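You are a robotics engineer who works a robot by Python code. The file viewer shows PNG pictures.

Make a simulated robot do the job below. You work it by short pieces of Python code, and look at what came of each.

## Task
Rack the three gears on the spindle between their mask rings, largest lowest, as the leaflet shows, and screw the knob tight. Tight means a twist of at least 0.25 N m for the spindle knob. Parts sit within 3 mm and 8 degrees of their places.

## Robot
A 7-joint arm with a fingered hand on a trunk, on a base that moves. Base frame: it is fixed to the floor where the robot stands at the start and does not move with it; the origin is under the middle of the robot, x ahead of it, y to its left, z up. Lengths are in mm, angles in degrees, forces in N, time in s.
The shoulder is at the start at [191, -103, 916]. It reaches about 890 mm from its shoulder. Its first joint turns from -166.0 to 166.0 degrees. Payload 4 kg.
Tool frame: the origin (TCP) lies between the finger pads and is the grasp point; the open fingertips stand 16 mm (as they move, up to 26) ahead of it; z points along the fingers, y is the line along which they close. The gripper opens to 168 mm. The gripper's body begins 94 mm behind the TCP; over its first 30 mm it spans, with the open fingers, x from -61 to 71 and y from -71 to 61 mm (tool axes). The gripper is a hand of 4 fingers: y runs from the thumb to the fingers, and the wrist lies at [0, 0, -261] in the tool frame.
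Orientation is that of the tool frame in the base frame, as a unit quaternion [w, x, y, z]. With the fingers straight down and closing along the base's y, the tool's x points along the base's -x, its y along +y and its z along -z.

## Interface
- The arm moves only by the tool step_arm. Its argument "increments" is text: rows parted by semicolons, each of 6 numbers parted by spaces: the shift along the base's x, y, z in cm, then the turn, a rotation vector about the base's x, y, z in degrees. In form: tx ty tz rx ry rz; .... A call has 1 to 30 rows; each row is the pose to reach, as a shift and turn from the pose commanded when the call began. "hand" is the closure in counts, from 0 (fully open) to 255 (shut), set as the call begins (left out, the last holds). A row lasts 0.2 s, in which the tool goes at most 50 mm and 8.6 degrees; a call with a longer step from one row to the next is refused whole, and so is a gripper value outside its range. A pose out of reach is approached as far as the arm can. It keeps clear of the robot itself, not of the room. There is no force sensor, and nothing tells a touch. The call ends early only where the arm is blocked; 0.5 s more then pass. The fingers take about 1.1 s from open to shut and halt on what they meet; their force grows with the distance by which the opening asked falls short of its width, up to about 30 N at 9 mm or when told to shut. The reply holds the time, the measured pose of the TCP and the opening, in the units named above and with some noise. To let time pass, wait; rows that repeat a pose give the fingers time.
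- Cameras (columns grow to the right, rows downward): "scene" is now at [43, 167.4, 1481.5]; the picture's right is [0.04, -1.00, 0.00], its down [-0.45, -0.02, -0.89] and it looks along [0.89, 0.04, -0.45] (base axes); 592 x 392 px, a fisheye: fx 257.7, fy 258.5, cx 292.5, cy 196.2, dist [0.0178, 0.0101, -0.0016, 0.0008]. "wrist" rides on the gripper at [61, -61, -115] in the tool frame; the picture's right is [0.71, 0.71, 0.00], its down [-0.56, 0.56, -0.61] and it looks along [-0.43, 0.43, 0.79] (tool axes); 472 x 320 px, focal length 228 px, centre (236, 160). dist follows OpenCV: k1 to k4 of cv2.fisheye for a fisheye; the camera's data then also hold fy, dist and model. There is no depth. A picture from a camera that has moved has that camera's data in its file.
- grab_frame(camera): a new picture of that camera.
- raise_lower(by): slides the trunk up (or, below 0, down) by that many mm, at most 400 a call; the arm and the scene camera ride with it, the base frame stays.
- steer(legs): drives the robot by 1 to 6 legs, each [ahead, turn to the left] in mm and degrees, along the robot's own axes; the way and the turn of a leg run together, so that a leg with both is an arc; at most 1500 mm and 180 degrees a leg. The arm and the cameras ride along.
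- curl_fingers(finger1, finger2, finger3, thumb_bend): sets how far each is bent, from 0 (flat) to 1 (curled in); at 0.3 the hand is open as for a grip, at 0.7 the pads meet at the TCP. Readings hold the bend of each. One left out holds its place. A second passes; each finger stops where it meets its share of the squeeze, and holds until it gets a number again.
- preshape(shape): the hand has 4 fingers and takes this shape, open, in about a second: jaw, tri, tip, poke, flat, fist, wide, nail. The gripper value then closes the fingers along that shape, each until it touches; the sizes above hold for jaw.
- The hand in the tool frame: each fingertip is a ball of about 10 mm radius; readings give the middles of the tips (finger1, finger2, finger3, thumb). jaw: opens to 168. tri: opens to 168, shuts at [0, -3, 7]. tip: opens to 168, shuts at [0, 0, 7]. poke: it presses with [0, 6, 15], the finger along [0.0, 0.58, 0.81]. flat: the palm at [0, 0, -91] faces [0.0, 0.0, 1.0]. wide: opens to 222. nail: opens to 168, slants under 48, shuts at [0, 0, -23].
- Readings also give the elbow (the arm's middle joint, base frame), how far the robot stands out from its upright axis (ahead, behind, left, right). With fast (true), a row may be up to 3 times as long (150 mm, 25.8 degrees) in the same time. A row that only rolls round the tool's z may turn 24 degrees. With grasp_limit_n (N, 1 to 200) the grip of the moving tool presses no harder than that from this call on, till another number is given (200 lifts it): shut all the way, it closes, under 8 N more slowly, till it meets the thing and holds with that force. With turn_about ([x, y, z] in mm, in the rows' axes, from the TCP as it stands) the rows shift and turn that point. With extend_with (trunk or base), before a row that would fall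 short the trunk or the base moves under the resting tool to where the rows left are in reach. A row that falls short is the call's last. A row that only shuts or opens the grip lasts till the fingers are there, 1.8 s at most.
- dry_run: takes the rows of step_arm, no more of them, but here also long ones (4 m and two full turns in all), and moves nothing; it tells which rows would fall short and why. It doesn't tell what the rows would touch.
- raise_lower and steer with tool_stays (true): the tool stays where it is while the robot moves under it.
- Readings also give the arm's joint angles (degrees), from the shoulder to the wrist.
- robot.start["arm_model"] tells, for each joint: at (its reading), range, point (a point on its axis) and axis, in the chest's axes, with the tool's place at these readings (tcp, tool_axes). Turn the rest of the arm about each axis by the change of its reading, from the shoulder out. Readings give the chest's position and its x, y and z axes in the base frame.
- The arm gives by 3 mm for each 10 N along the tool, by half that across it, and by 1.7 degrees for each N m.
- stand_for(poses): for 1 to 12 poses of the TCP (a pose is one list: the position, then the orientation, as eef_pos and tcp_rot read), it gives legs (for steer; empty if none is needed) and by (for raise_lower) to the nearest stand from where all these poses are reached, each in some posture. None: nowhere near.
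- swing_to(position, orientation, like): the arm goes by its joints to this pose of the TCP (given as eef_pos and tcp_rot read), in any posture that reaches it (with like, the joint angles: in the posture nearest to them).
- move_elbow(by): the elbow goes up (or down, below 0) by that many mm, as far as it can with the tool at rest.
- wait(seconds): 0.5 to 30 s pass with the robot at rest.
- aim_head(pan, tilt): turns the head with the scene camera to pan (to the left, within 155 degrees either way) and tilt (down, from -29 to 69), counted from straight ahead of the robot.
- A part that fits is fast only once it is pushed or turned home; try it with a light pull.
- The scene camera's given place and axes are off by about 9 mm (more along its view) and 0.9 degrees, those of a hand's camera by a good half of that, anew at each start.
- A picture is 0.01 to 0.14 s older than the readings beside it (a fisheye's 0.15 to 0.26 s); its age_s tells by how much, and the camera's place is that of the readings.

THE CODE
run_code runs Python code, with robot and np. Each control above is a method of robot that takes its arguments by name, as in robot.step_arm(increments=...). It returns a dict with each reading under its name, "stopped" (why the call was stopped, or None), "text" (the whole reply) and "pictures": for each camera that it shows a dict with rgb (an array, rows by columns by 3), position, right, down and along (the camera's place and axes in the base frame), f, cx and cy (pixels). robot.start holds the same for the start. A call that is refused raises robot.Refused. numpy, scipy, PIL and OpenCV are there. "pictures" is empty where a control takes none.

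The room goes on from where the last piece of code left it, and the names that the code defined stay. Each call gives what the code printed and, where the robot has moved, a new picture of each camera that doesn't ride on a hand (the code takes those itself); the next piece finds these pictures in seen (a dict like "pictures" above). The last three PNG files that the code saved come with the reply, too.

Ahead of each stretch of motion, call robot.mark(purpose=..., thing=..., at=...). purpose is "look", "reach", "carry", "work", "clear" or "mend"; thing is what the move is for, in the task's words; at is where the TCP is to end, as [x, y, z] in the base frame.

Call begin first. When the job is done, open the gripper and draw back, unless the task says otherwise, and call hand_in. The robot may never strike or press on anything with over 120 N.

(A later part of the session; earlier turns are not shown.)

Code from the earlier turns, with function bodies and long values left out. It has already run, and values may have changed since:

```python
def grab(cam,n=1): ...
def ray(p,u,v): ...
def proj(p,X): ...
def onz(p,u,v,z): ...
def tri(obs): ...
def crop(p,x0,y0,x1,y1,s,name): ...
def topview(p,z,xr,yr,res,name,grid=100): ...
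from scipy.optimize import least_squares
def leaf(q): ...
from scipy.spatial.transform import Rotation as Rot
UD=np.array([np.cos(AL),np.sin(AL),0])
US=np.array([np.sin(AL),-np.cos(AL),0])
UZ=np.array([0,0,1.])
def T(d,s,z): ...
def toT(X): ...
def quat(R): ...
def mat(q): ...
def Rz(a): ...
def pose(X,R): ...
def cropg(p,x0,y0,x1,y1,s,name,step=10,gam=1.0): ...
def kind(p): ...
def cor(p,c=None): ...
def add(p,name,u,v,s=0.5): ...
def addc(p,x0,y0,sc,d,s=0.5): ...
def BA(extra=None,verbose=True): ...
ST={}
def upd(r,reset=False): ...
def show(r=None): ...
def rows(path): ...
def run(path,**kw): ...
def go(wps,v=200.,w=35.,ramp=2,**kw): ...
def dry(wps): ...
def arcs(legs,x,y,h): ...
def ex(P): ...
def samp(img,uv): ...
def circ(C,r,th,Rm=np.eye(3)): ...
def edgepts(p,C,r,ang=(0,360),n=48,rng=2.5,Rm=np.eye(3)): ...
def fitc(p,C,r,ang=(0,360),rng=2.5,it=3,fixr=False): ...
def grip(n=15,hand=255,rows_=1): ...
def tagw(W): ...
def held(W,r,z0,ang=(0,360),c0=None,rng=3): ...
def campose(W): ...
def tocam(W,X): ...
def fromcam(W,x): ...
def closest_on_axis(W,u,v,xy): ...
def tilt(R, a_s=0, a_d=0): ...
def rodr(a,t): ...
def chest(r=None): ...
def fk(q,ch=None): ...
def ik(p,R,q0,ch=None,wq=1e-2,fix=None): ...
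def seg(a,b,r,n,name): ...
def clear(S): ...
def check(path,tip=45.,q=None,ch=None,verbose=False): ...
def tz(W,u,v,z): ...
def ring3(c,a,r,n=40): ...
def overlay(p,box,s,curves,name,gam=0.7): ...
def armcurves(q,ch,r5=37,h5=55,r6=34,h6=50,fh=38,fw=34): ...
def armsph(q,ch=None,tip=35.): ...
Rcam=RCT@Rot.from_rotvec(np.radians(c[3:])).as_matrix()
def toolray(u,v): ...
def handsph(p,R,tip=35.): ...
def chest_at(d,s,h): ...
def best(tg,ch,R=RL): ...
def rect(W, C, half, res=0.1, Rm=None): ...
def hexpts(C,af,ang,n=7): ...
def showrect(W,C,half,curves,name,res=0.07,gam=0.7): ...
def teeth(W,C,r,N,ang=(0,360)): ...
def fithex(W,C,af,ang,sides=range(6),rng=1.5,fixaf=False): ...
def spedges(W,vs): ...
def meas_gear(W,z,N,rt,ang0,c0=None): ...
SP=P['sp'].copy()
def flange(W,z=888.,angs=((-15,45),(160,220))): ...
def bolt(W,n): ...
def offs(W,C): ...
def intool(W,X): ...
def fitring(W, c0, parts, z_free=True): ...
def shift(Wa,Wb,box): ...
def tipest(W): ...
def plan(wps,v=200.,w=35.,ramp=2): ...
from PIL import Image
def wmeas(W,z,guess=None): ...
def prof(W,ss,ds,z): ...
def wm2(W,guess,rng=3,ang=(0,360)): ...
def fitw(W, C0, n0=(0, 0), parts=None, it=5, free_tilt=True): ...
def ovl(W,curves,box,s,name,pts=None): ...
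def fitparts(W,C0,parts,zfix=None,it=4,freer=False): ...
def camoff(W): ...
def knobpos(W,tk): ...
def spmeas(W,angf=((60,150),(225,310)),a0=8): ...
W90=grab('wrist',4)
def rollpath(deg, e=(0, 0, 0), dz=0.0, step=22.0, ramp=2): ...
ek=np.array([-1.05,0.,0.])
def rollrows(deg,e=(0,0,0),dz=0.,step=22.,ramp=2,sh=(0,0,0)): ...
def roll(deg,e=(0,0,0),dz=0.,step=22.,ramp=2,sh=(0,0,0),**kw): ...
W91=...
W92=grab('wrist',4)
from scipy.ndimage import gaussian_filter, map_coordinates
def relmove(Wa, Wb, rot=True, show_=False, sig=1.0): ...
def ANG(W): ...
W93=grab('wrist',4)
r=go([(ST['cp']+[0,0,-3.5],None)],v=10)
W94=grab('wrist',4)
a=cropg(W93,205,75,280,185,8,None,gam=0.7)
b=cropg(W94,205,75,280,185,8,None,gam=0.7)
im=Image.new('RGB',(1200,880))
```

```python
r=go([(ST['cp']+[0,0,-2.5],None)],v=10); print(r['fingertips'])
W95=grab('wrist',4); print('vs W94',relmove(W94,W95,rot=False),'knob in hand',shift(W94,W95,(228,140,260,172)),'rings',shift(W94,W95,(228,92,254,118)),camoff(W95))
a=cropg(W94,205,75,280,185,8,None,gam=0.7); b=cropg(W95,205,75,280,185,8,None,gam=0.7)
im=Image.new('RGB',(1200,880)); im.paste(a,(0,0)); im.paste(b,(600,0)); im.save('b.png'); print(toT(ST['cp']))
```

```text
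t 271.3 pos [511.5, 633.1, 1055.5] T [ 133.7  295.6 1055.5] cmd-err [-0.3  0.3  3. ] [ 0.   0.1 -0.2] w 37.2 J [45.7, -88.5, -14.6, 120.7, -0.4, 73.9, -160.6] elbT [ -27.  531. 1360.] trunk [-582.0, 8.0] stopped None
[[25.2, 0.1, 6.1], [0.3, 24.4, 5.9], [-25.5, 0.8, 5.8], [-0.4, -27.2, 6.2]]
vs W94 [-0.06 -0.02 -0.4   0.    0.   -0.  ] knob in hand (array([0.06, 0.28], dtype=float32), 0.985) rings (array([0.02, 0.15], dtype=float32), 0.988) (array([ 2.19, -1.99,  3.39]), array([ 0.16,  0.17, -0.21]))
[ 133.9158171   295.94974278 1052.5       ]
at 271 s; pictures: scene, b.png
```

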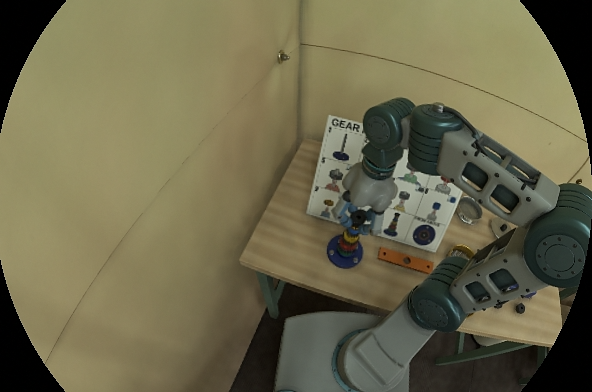

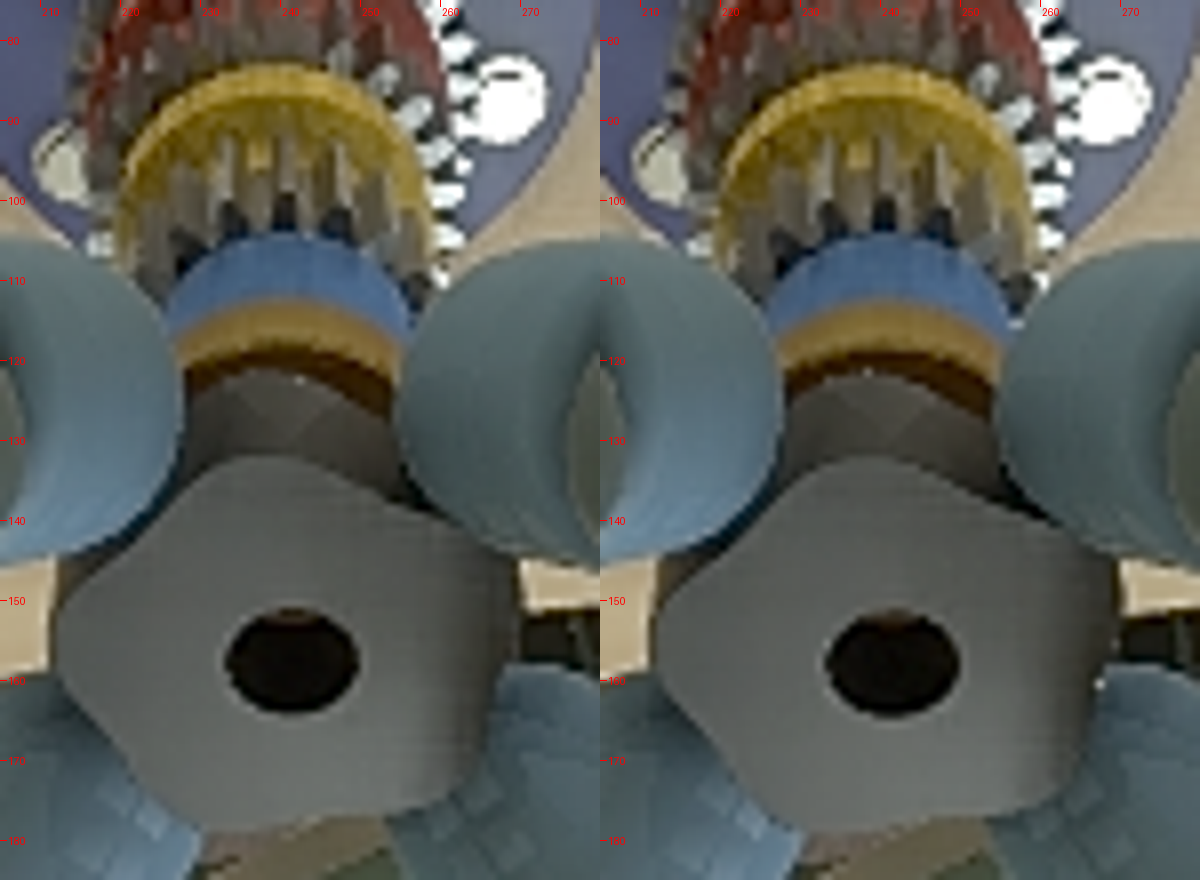

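```python
r=roll(324,ek,dz=-0.5,step=23.5)
W96=grab('wrist',4); print('vs W91',relmove(W91,W96,rot=False),'knob in hand',shift(W95,W96,(228,140,260,172)),camoff(W96))
a=cropg(W95,205,75,280,185,8,None,gam=0.7); b=cropg(W96,205,75,280,185,8,None,gam=0.7)
im=Image.new('RGB',(1200,880)); im.paste(a,(0,0)); im.paste(b,(600,0)); im.save('b.png'); print(toT(ST['cp']))
```

```text
t 274.8 pos [512.1, 633.3, 1054.7] T [ 134.4  295.6 1054.7] cmd-err [ 0.1 -0.1  2.7] [0.1 0.2 0.2] w 37.2 J [31.1, -71.8, -23.7, 129.9, -0.8, 73.8, 161.1] elbT [ -30.  530. 1365.] trunk [-582.0, 8.0] stopped None
[[25.2, 0.1, 6.1], [0.3, 24.4, 5.9], [-25.5, 0.8, 5.8], [-0.4, -27.2, 6.2]]
vs W91 [-0.82 -0.12 -4.97 -0.    0.    0.  ] knob in hand (array([-0.63,  0.4 ], dtype=float32), 0.95) (array([ 1.78, -2.73,  2.11]), array([0.1 , 0.07, 0.22]))
[ 134.28803132  295.41816579 1052.        ]
at 275 s; pictures: scene, b.png
```

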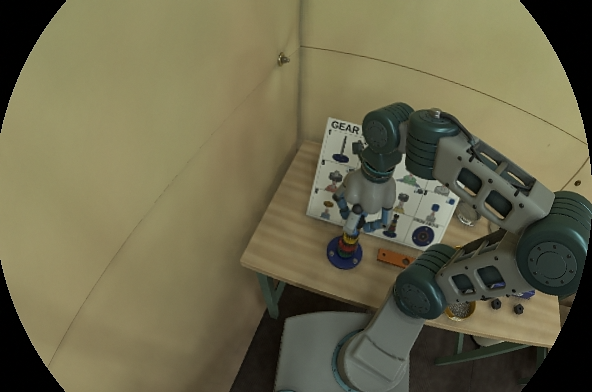

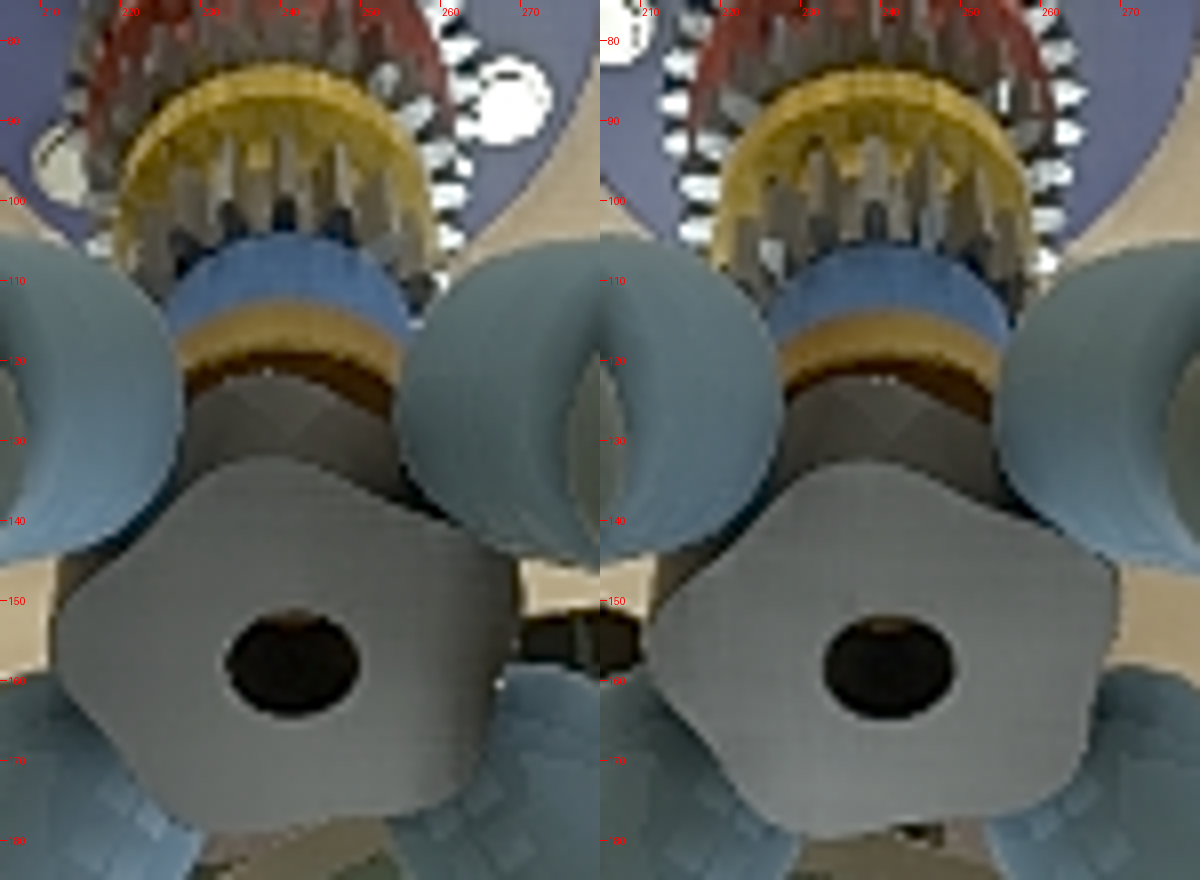

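```python
AX=(ST['cp']+ST['cR']@ek).copy(); print('axis cmd',toT(AX))
def windback(deg,z,hand=180):
    sh=np.r_[AX[:2]-ST['cp'][:2],0.]; dz=z-ST['cp'][2]
    txt,p,R=rollrows(-deg,(0,0,0),0,23.8,2)
    out=['0 0 %.3f 0 0 0'%(dz/20)]
    for i,row in enumerate(txt.split(';')):
        k=min(1,(i+1)/3); out.append('%.3f %.3f %.3f 0 0 %s'%(sh[0]*k/10,sh[1]*k/10,dz/10,row.split()[-1]))
    r=robot.step_arm(increments='; '.join(out),hand=hand); ST['cp']=ST['cp']+sh+[0,0,dz]; ST['cR']=R; upd(r); show()
    if r['stopped']: print('!!',r['text'])
    return r
r=windback(324,1053.3); print(r['fingertips'])
W97=grab('wrist',4); print('vs W95',relmove(W95,W97,rot=False),camoff(W97))
cropg(W97,195,75,290,190,9,'b.png',gam=0.7)
```

```text
axis cmd [ 133.28391133  295.1111755  1052.        ]
t 279.2 pos [512.6, 633.9, 1053.2] T [ 135.   295.1 1053.2] cmd-err [ 1.7  0.4 -0.1] [-0.1 -0.2  0. ] w 48.9 J [39.9, -83.1, -17.8, 125.3, 0.8, 72.6, -161.6] elbT [ -23.  529. 1367.] trunk [-590.0, 0.0] stopped None
[[34.6, 0.7, 7.1], [0.0, 33.9, 6.6], [-34.1, -0.4, 6.0], [-0.3, -34.3, 7.1]]
vs W95 [ 1.32  0.52 -0.82 -0.   -0.   -0.  ] (array([ 3.39, -1.18,  0.01]), array([-0.11, -0.12,  0.07]))
at 279 s; pictures: scene, b.png
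```

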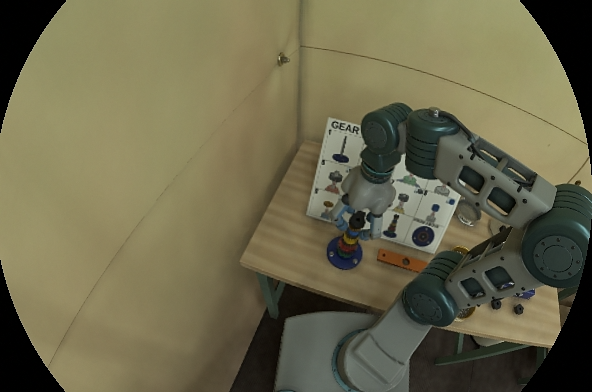

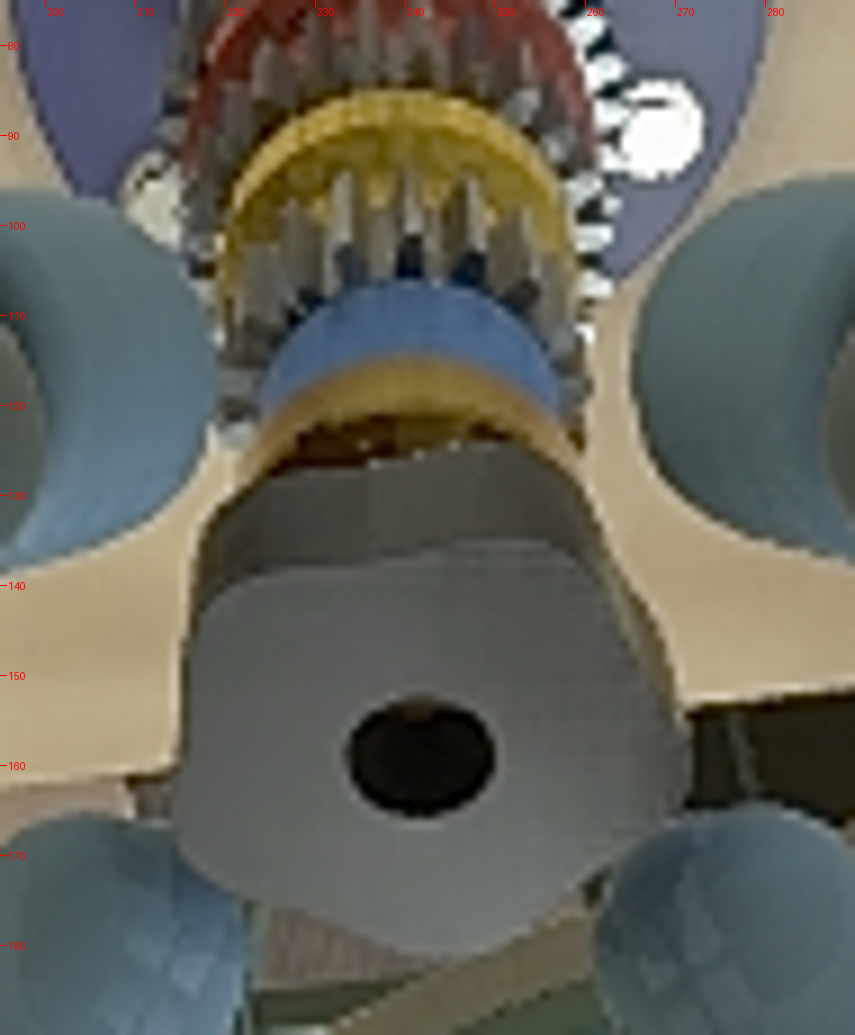

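```python
def knobz(W,verbose=True):
    # height of the knob's top: hole ray against the axis given by the blue ring and washer edges
    pa,Ra=campose(W); a=np.degrees(np.arctan2(pa[1]-SP[1],pa[0]-SP[0]))
    uv0=np.array([241.3,158.5]); C0=onz(cor(W),*uv0,ST['p'][2] if False else pa[2]-121.5)
    C,rk,res,px=fitc(W,C0,5.45,rng=3)
    g=np.array([C[0],C[1],1021.])
    Cb,_,r1,_=fitparts(W,g,[(13.5,-16.5,(a-38,a+38))],zfix=1021)
    Cw,_,r2,_=fitparts(W,Cb,[(15.05,0.6,(a-40,a+40))],zfix=1021)
    ray=C-pa; out=[]
    for A_ in (Cb,Cw):
        t=((A_-pa)[:2]@ray[:2])/(ray[:2]@ray[:2]); out.append(pa+t*ray)
    if verbose: print('px',px.round(2),'r',round(rk,2),'top z by blue/washer',[round(o[2],2) for o in out],'blue',toT(Cb).round(2)[:2],'washer',toT(Cw).round(2)[:2],'offs',offs(W,out[0]).round(2))
    return out[0]
for n in ('W89','W90','W91','W93','W94','W95','W96','W97'): print(n,end=' '); K=knobz(globals()[n])
```

```text
W89 px [241.64 157.84] r 5.48 top z by blue/washer [np.float64(1067.36), np.float64(1066.81)] blue [135.18 293.37] washer [134.81 292.96] offs [ 1.01 -0.89  2.14]
W90 px [241.59 158.  ] r 5.5 top z by blue/washer [np.float64(1061.76), np.float64(1061.23)] blue [136.34 292.52] washer [135.99 292.04] offs [ 0.59 -0.97  1.74]
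W91 px [241.41 157.93] r 5.54 top z by blue/washer [np.float64(1059.97), np.float64(1059.83)] blue [135.35 292.48] washer [135.1  292.26] offs [-0.07 -1.27  1.77]
W93 px [241.54 157.87] r 5.54 top z by blue/washer [np.float64(1059.66), np.float64(1059.17)] blue [135.96 293.64] washer [135.64 293.19] offs [ 1.38 -0.91  2.62]
W94 px [241.57 157.9 ] r 5.53 top z by blue/washer [np.float64(1058.01), np.float64(1057.48)] blue [136.6  292.56] washer [136.23 292.23] offs [ 1.53 -0.87  2.86]
W95 px [241.66 158.26] r 5.57 top z by blue/washer [np.float64(1058.26), np.float64(1057.56)] blue [136.52 292.85] washer [136.06 292.19] offs [ 1.52 -0.81  3.25]
W96 px [241.08 158.6 ] r 5.54 top z by blue/washer [np.float64(1056.53), np.float64(1056.1)] blue [136.31 291.9 ] washer [135.91 291.85] offs [ 0.52 -1.87  3.56]
W97 px [241.77 159.39] r 5.56 top z by blue/washer [np.float64(1056.55), np.float64(1055.85)] blue [137.59 293.69] washer [137.09 293.36] offs [ 1.56 -0.78  4.54]
at 279 s; pictures: none, as the robot has not moved
```

```python
AX=AX+UD*0.2-US*0.8
def stroke(deg,dz,lim=15,first=True,step=23.8):
    e=ST['cR'].T@np.r_[(AX-ST['cp'])[:2],0.]
    txt,p,R=rollrows(deg,e,dz,step,2)
    if first: r=robot.step_arm(increments='0 0 0 0 0 0; '+txt,hand=255,grasp_limit_n=lim)
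    else: r=robot.step_arm(increments=txt)
    ST['cp'],ST['cR']=p,R; upd(r); show(); print(r['fingertips'])
    if r['stopped']: print('!!',r['text'])
    return r
def lobe(W):
    # phase of the knob's lobes in the tool frame (deg, mod 72), from the outline of its top face
    pa,Ra=campose(W); C,rk,res,px=fitc(W,onz(cor(W),241.3,158.5,pa[2]-121.5),5.45,rng=3)
    Rt=Ra@Rcam.T; best=[]
    th=np.radians(np.arange(0,360,3.)); g=W['rgbf']
    for ph in np.arange(0,72,0.5):
        r=18.6+1.55*np.cos(5*(th-np.radians(ph))); D=np.stack([np.cos(th),np.sin(th),0*th],1)@Rt.T
        a=samp(g,proj(cor(W),C+D*(r-0.9)[:,None])); b=samp(g,proj(cor(W),C+D*(r+0.9)[:,None]))
        best.append(np.mean(np.minimum(np.linalg.norm(np.log(a+8)-np.log(b+8),axis=1),0.35)))
    return float(np.argmax(best)*0.5),round(float(np.max(best)),3)
print([(n,lobe(globals()[n])) for n in ('W87','W90','W91','W95','W96','W97')])
r=stroke(324,-1.7)
W98=grab('wrist',4); print('lobe',lobe(W98)); knobz(W98)
cropg(W98,195,75,290,190,9,'b.png',gam=0.7)
```

```text
[('W87', (14.0, 0.332)), ('W90', (15.5, 0.332)), ('W91', (19.0, 0.347)), ('W95', (15.5, 0.329)), ('W96', (15.5, 0.347)), ('W97', (53.0, 0.326))]
t 283.3 pos [513.0, 635.8, 1051.3] T [ 135.8  293.4 1051.3] cmd-err [ 1.6  2.1 -0.3] [ 0.3 -0.1 -0.3] w 31.3 J [29.3, -70.3, -25.1, 131.2, 0.0, 73.5, 161.1] elbT [ -30.  525. 1358.] trunk [-590.0, 0.0] stopped None
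[[24.8, -0.1, 6.3], [-0.5, 26.4, 5.5], [-24.7, 0.4, 5.3], [0.8, -24.6, 7.2]]
lobe (50.0, 0.345)
px [242.71 160.59] r 5.59 top z by blue/washer [np.float64(1055.43), np.float64(1055.09)] blue [135.73 292.15] washer [135.42 292.15] offs [-0.26 -0.24  3.82]
at 283 s; pictures: scene, b.png
```

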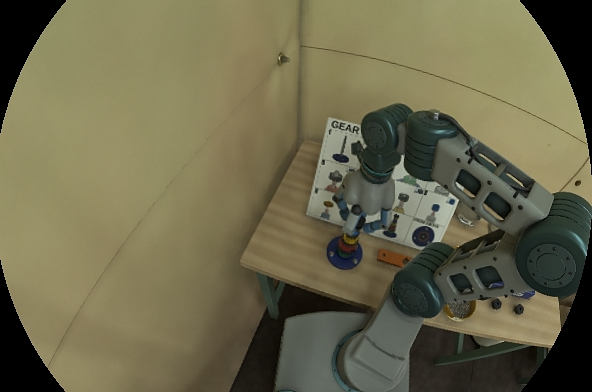

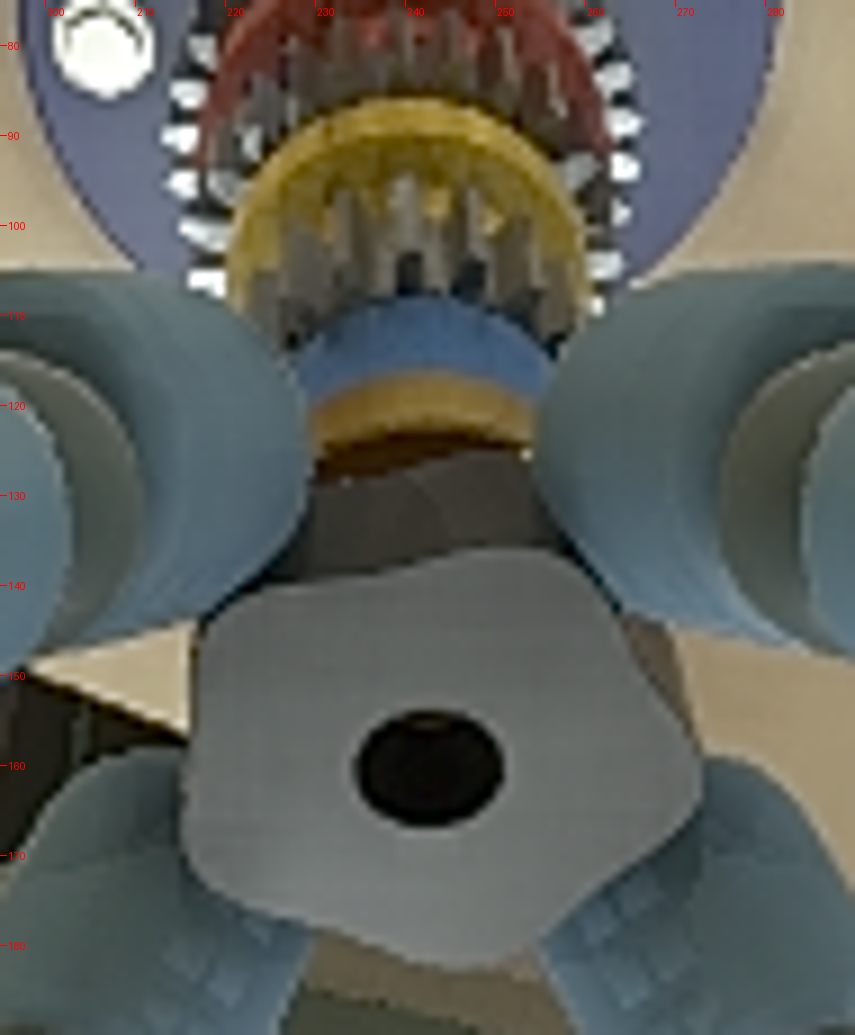

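```python
r=windback(324,1052.5)
W99=grab('wrist',4); print('lobe',lobe(W99)); knobz(W99)
r=stroke(324,-1.35)
W100=grab('wrist',4); print('lobe',lobe(W100)); knobz(W100)
a=cropg(W99,205,85,280,190,8,None,gam=0.7); b=cropg(W100,205,85,280,190,8,None,gam=0.7)
im=Image.new('RGB',(1200,840)); im.paste(a,(0,0)); im.paste(b,(600,0)); im.save('b.png')
```

```text
t 287.6 pos [511.3, 635.5, 1051.7] T [ 134.1  293.3 1051.7] cmd-err [ 0.4  1.2 -0.8] [-0.  -0.1  0.1] w 49.9 J [39.5, -83.0, -18.1, 125.6, 0.7, 72.4, -161.4] elbT [ -22.  530. 1367.] trunk [-590.0, 0.0] stopped None
lobe (14.0, 0.333)
px [244.4  157.95] r 5.55 top z by blue/washer [np.float64(1055.18), np.float64(1054.5)] blue [137.79 293.66] washer [137.31 293.23] offs [2.35 1.03 4.39]
t 291.7 pos [511.3, 634.8, 1050.8] T [ 133.9  293.9 1050.8] cmd-err [ 0.4  0.5 -0.4] [-0.1  0.1 -0.4] w 34.1 J [30.4, -71.7, -23.9, 130.5, -0.5, 73.5, 161.9] elbT [ -31.  523. 1357.] trunk [-590.0, 0.0] stopped None
[[26.1, -0.3, 5.7], [-0.6, 25.1, 6.4], [-24.2, -0.5, 6.7], [0.0, -25.2, 6.0]]
lobe (6.0, 0.349)
px [243.44 158.6 ] r 5.6 top z by blue/washer [np.float64(1053.99), np.float64(1053.75)] blue [136.68 292.26] washer [136.45 292.25] offs [ 1.02 -0.38  3.23]
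at 292 s; pictures: scene, b.png
```

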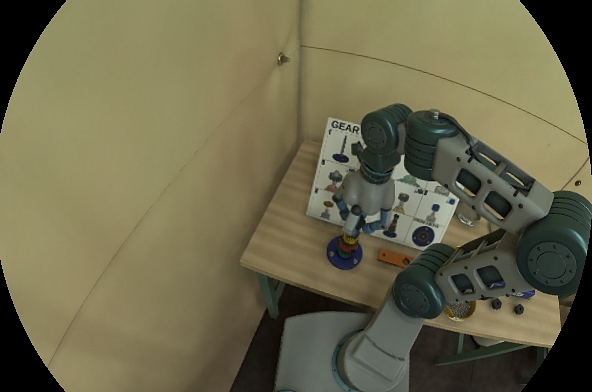

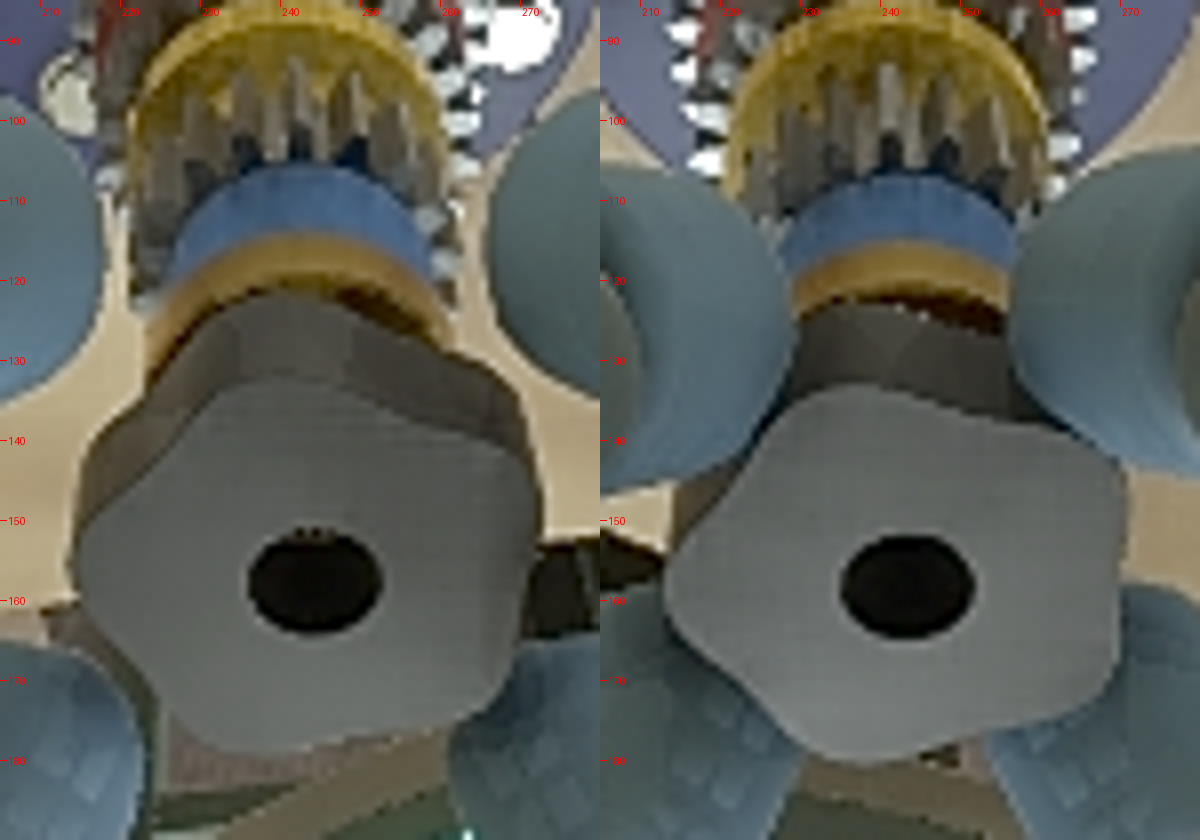

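```python
AX=AX+UD*0.3+US*0.3
r=windback(324,1051.5)
W101=grab('wrist',4); print('lobe',lobe(W101)); knobz(W101)
r=stroke(324,-1.35)
W102=grab('wrist',4); print('lobe',lobe(W102)); knobz(W102)
a=cropg(W101,205,85,280,190,8,None,gam=0.7); b=cropg(W102,205,85,280,190,8,None,gam=0.7)
im=Image.new('RGB',(1200,840)); im.paste(a,(0,0)); im.paste(b,(600,0)); im.save('b.png')
```

```text
t 296.0 pos [512.6, 636.6, 1052.0] T [ 135.6  292.5 1052. ] cmd-err [1.3 2.5 0.5] [0.  0.  0.1] w 50.3 J [40.0, -82.8, -17.6, 125.4, -0.1, 72.2, -161.4] elbT [ -24.  528. 1367.] trunk [-590.0, 0.0] stopped None
lobe (42.0, 0.328)
px [243.72 159.23] r 5.55 top z by blue/washer [np.float64(1054.47), np.float64(1053.87)] blue [135.22 294.06] washer [134.82 293.41] offs [0.2  0.37 2.81]
t 300.4 pos [511.3, 634.2, 1050.3] T [ 133.8  294.5 1050.3] cmd-err [-0.   0.1  0.1] [-0.3  0.1  0.1] w 35.7 J [32.0, -73.7, -22.5, 129.8, 0.0, 73.0, 161.5] elbT [ -30.  523. 1362.] trunk [-590.0, 0.0] stopped None
[[25.9, 0.0, 5.9], [-0.2, 25.6, 6.2], [-25.0, 0.0, 6.4], [-0.3, -24.7, 5.2]]
lobe (43.5, 0.336)
px [243.32 159.87] r 5.63 top z by blue/washer [np.float64(1052.63), np.float64(1052.22)] blue [135.29 293.51] washer [134.99 293.63] offs [ 0.13 -0.    3.31]
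at 300 s; pictures: scene, b.png
```

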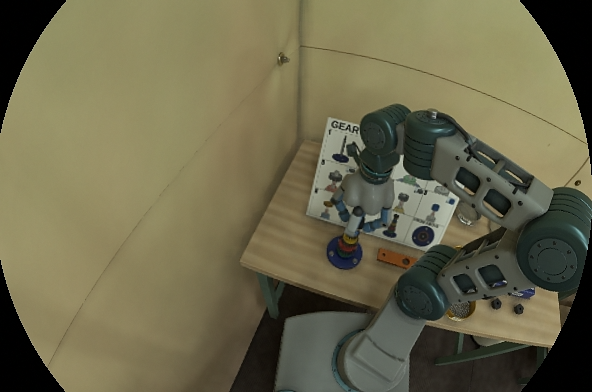

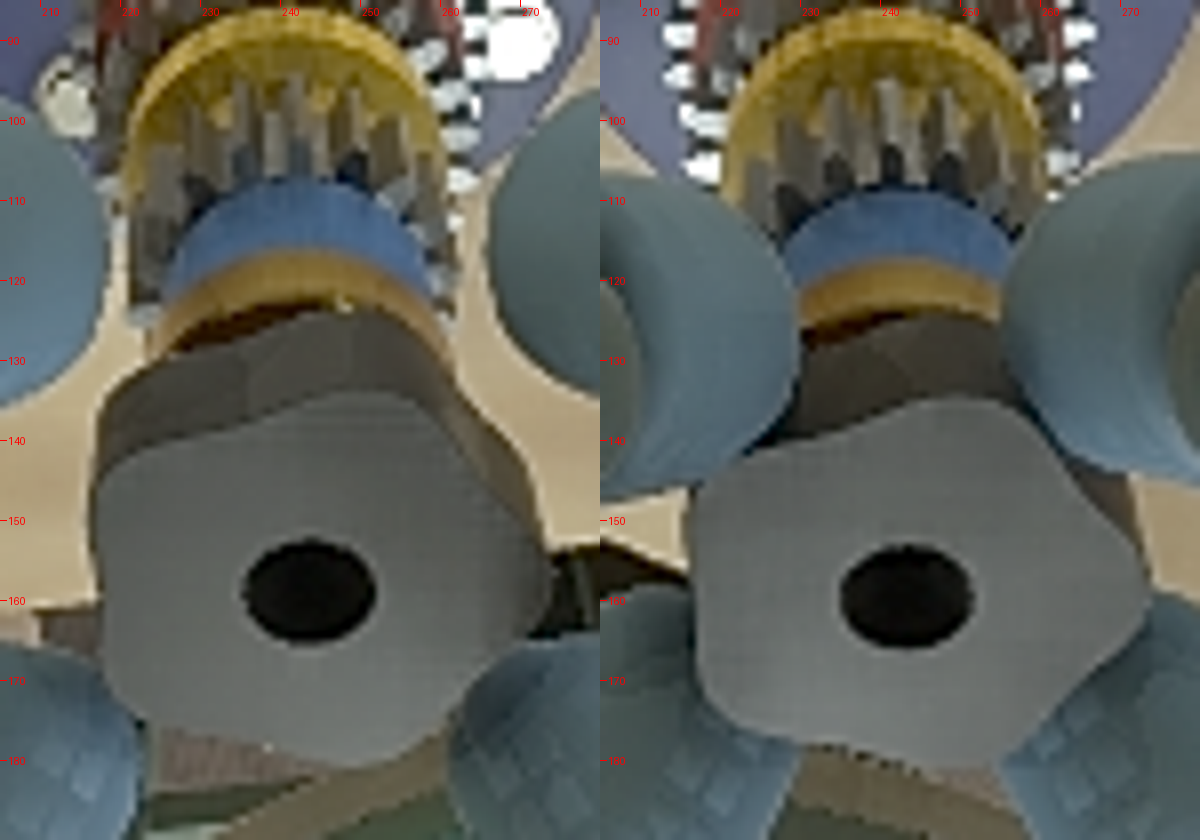

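```python
r=windback(324,1050.5)
W103=grab('wrist',4); l0=lobe(W103); print('lobe',l0); knobz(W103)
r=stroke(162,-0.67,step=20)
W104=grab('wrist',4); print('lobe',lobe(W104),camoff(W104)); 
try: knobz(W104)
except Exception as e: print(e)
a=cropg(W103,205,85,280,190,8,None,gam=0.7); b=cropg(W104,205,85,280,190,8,None,gam=0.7)
im=Image.new('RGB',(1200,840)); im.paste(a,(0,0)); im.paste(b,(600,0)); im.save('b.png')
```

```text
t 304.6 pos [512.0, 634.3, 1050.6] T [ 134.5  294.6 1050.6] cmd-err [0.7 0.2 0.1] [-0.2  0.2  0.1] w 50.5 J [40.4, -83.0, -17.2, 125.4, -0.5, 71.9, -161.2] elbT [ -26.  529. 1368.] trunk [-590.0, 0.0] stopped None
lobe (7.0, 0.33)
px [243.47 159.55] r 5.56 top z by blue/washer [np.float64(1052.63), np.float64(1051.94)] blue [137.3  293.38] washer [136.79 293.15] offs [0.86 0.26 3.97]
t 308.0 pos [512.3, 634.7, 1048.8] T [ 134.9  294.3 1048.8] cmd-err [ 1.   0.6 -1. ] [-0.1  0.   0.4] w 35.2 J [39.0, -81.6, -18.1, 126.5, -0.3, 71.8, 0.4] elbT [ -26.  529. 1368.] trunk [-590.0, 0.0] stopped None
[[24.7, -0.1, 5.8], [0.7, 24.8, 5.7], [-26.4, 0.1, 5.4], [0.4, -24.5, 5.5]]
lobe (8.0, 0.33) (array([-2.29,  0.37, -0.2 ]), array([-0.2 ,  0.17,  0.32]))
px [242.03 159.45] r 5.44 top z by blue/washer [np.float64(1051.99), np.float64(1050.51)] blue [131.12 295.96] washer [132.13 295.29] offs [-0.7   0.93  3.86]
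at 308 s; pictures: scene, b.png
```

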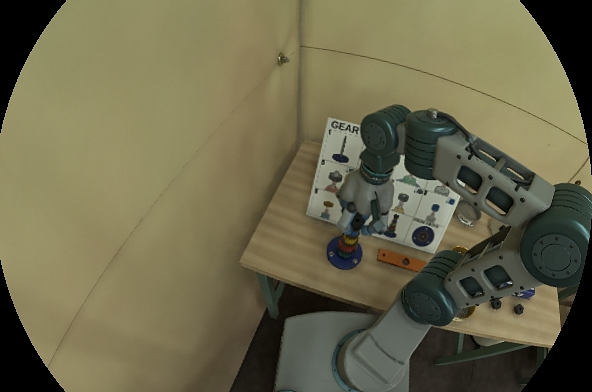

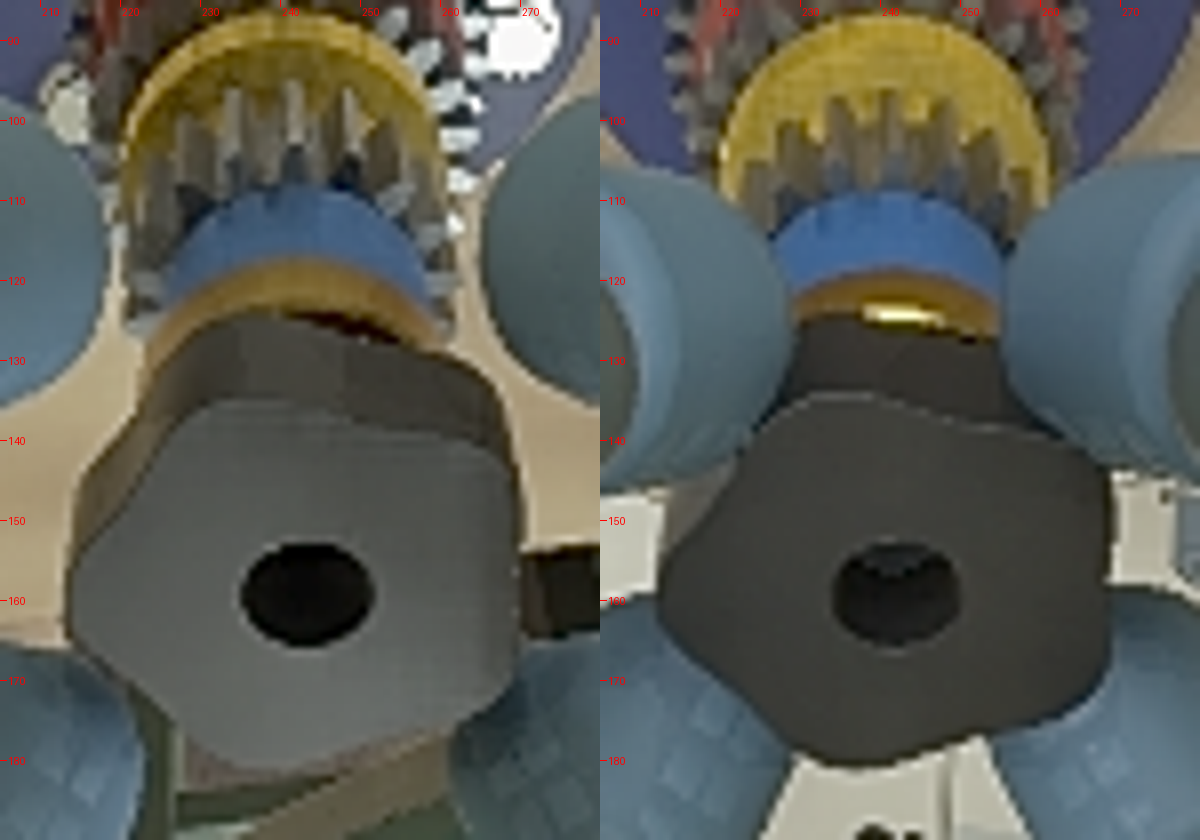

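```python
r=stroke(81,-0.33,first=False,step=17)
W105=grab('wrist',4); print('lobe',lobe(W105),camoff(W105))
try: knobz(W105)
except Exception as e: print(e)
a=cropg(W104,205,85,280,190,8,None,gam=0.7); b=cropg(W105,205,85,280,190,8,None,gam=0.7)
im=Image.new('RGB',(1200,840)); im.paste(a,(0,0)); im.paste(b,(600,0)); im.save('b.png')
```

```text
t 309.7 pos [513.6, 637.7, 1050.0] T [ 136.9  291.7 1050. ] cmd-err [2.3 3.6 0.5] [0.2 0.1 1.4] w 34.6 J [33.8, -75.6, -21.3, 128.9, -0.3, 72.1, 79.7] elbT [ -25.  525. 1360.] trunk [-590.0, 0.0] stopped None
[[21.3, 0.4, 5.8], [-0.6, 24.1, 5.9], [-28.3, -0.1, 7.2], [0.9, -25.8, 6.4]]
lobe (46.0, 0.326) (array([ 0.15, -5.22,  0.91]), array([0.13, 0.02, 1.22]))
px [237.39 161.2 ] r 5.37 top z by blue/washer [np.float64(1051.35), np.float64(1050.94)] blue [133.11 292.14] washer [133.81 292.21] offs [-2.97  3.01  2.25]
at 310 s; pictures: scene, b.png
```

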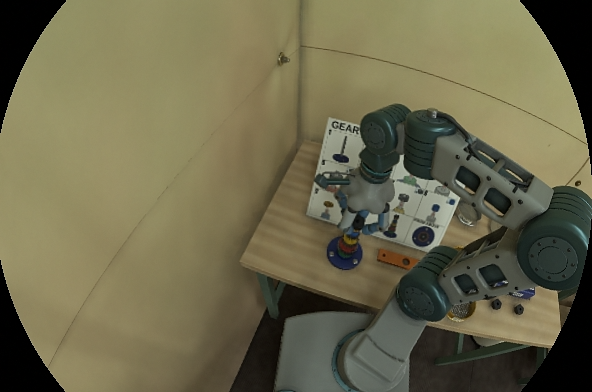

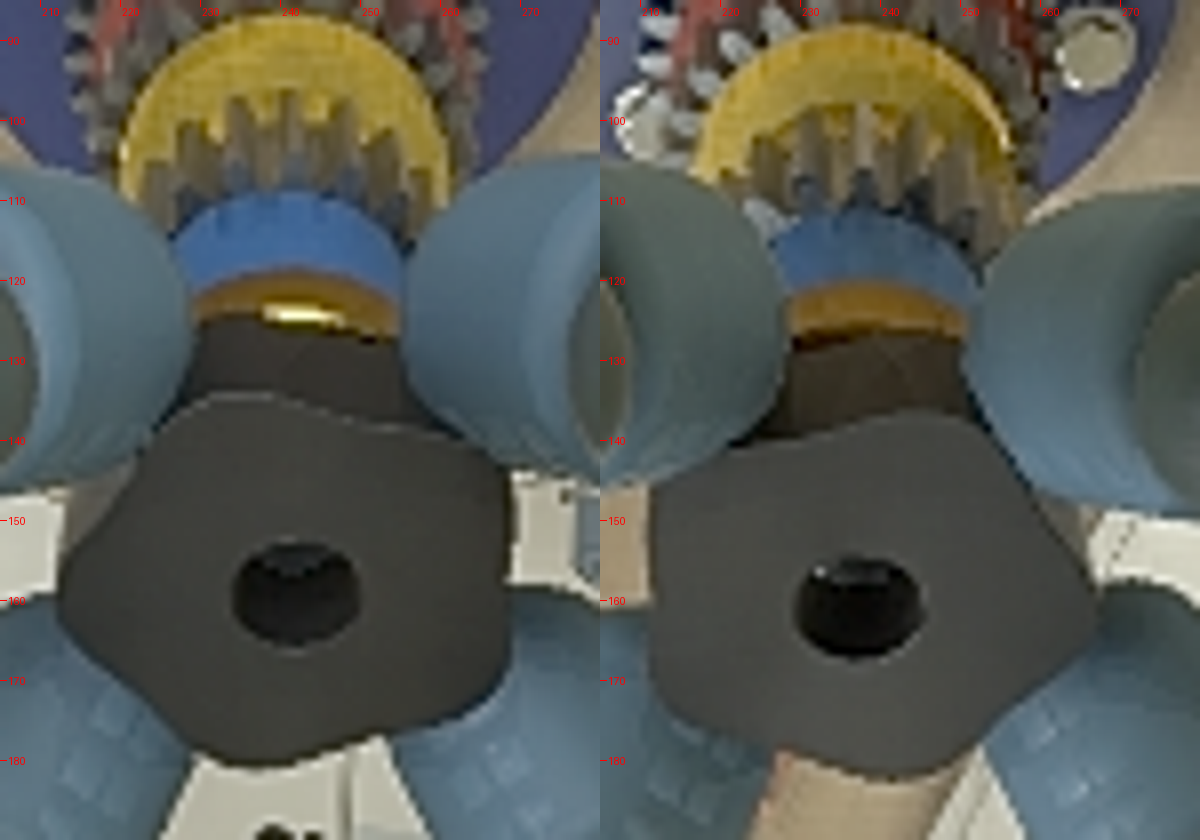

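```python
robot.mark(purpose='clear',thing='spindle knob',at=T(120,330,1130).round().tolist())
r=robot.step_arm(increments='0 0 0 0 0 0',hand=130,grasp_limit_n=200); upd(r); show(); print(r['fingertips'])
W106=grab('wrist',4); print('lobe',lobe(W106),camoff(W106)); knobz(W106)
# camera turn between the two pictures, from far features
import cv2
def camrot(Wa,Wb):
    g=lambda W: cv2.cvtColor(W['rgb'],cv2.COLOR_RGB2GRAY)
    m=np.zeros((320,472),np.uint8); m[0:70,:]=255; m[:,0:40]=255; m[:,455:]=255
    pts=cv2.goodFeaturesToTrack(g(Wa),200,0.01,5,mask=m); p2,st,err=cv2.calcOpticalFlowPyrLK(g(Wa),g(Wb),pts,None,winSize=(13,13),maxLevel=2)
    return pts[st==1],p2[st==1]
a_,b_=camrot(W105,W106); qa=cor(W105); pa,Ra=campose(W105)
X=np.array([onz(qa,u+.5,v+.5,885) for u,v in a_]); tX=np.array([toT(x) for x in X]); ok=(tX[:,0]>0)&(tX[:,0]<215)&(tX[:,1]>29)
print(ok.sum(),'bench points')
def f_(x):
    R=Rz(x[3])@Ra; Z=(X[ok]-pa-x[:3])@R; return (np.stack([Z[:,0]/Z[:,2]*W105['f']+W105['cx'],Z[:,1]/Z[:,2]*W105['f']+W105['cy']],1)-(b_[ok]+.5)).ravel()
s=least_squares(f_,np.zeros(4),loss='cauchy',f_scale=0.3); print('shift, yaw',s.x.round(2),np.median(np.abs(s.fun)).round(2))
cropg(W106,0,0,472,320,3,'a.png',step=20,gam=0.8)
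```

```text
t 311.1 pos [511.6, 633.3, 1049.0] T [ 133.9  295.5 1049. ] cmd-err [ 0.3 -0.8 -0.5] [0.  0.2 0.2] w 82.5 J [33.9, -75.6, -21.5, 129.1, -0.4, 72.4, 80.7] elbT [ -30.  527. 1365.] trunk [-590.0, 0.0] stopped None
[[50.7, 0.3, 6.6], [0.2, 50.4, 7.6], [-50.1, -0.1, 6.6], [0.2, -51.7, 6.0]]
lobe (47.5, 0.341) (array([ 0.28, -3.35,  0.01]), array([0.02, 0.12, 0.33]))
px [241.09 159.08] r 5.44 top z by blue/washer [np.float64(1051.31), np.float64(1050.64)] blue [132.86 291.77] washer [133.97 291.9 ] offs [-1.49 -0.05  3.04]
10 bench points
shift, yaw [ 0.18 -2.11  0.54 -1.45] 0.08
at 311 s; pictures: scene, a.png
```

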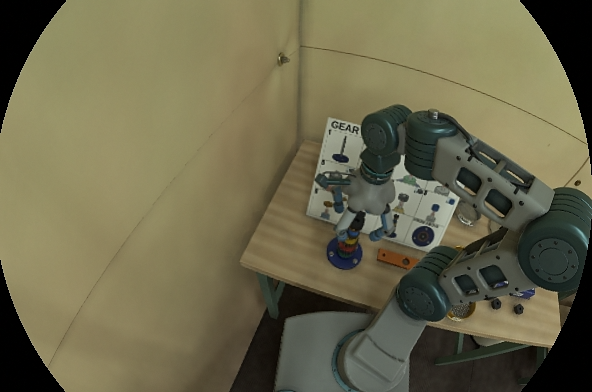

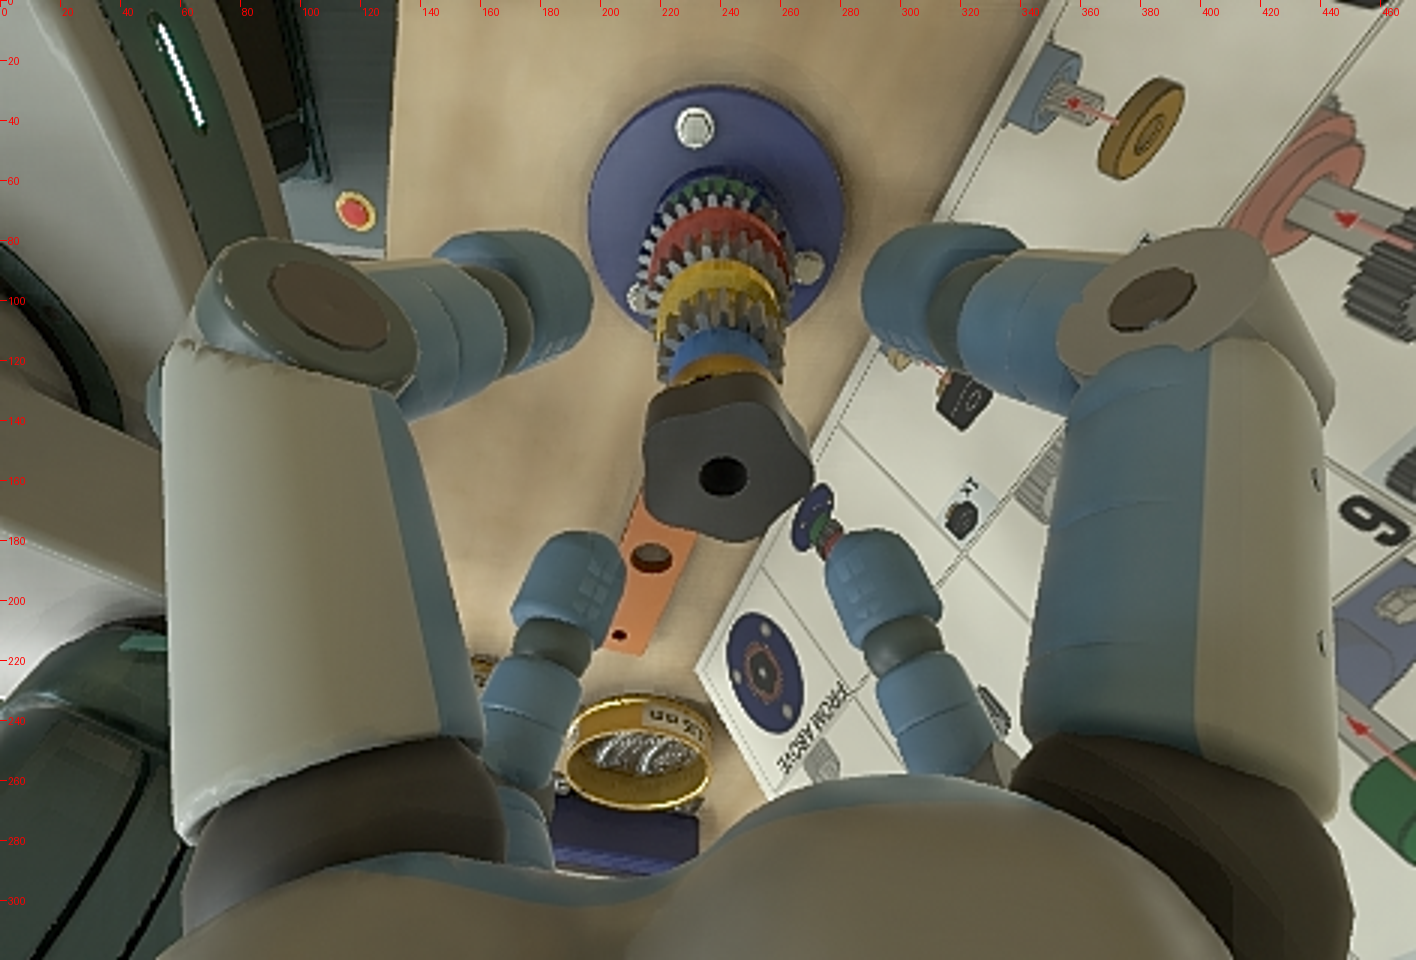

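```python
robot.mark(purpose='clear',thing='spindle knob',at=T(100,165,1135).round().tolist())
c=toT(ST['cp'])
path=plan([(T(c[0],c[1]-2,1098),None),(T(100,165,1135),None)],v=[120,180]); check(path,94)
print(robot.dry_run(increments=rows(path))['text'])
r=run(path,hand=0); print(r['fingertips'])
W107=grab('wrist',6); S17=grab('scene',6)
cropg(W107,0,0,472,320,3,'a.png',step=20,gam=0.8)
cropg(S17,230,100,590,350,4,'c.png',step=20,gam=0.8)
uv=proj(cor(W107),T(134,294,975))[0].round().astype(int); print(uv)
cropg(W107,max(0,uv[0]-60),max(0,uv[1]-70),uv[0]+60,min(320,uv[1]+80),7,'b.png',gam=0.7)
```

```text
ikerr 0.0 q [ 15. -74. -12. 104.  -0.  88.  98.] {'lwall': (56, 'cam', 7), 'bwall': (372, 'tip', 0), 'table': (159, 'tip', 0), 'leaf': (71, 'tip', 0), 'post': (318, 'upper', 0), 'spindle': (73, 'tip', 0)}
every row is in reach
fingertips at the last pose, as now bent (base frame): [[460.0, 803.0, 1129.0], [498.0, 742.0, 1128.0], [438.0, 704.0, 1128.0], [399.0, 764.0, 1129.0]]
t 313.2 pos [448.7, 754.0, 1135.4] T [ 101.1  163.4 1135.4] cmd-err [0.7 1.9 0.4] [0.  0.2 0.2] w 167.7 J [14.0, -72.5, -12.0, 103.7, -2.7, 88.2, 99.8] elbT [  12.  437. 1369.] trunk [-590.0, 0.0] stopped None
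[[93.2, 0.6, 6.7], [-0.4, 93.1, 6.4], [-92.8, 0.5, 6.7], [0.4, -93.0, 6.6]]
[233 166]
at 313 s; pictures: scene, a.png, c.png, b.png
```

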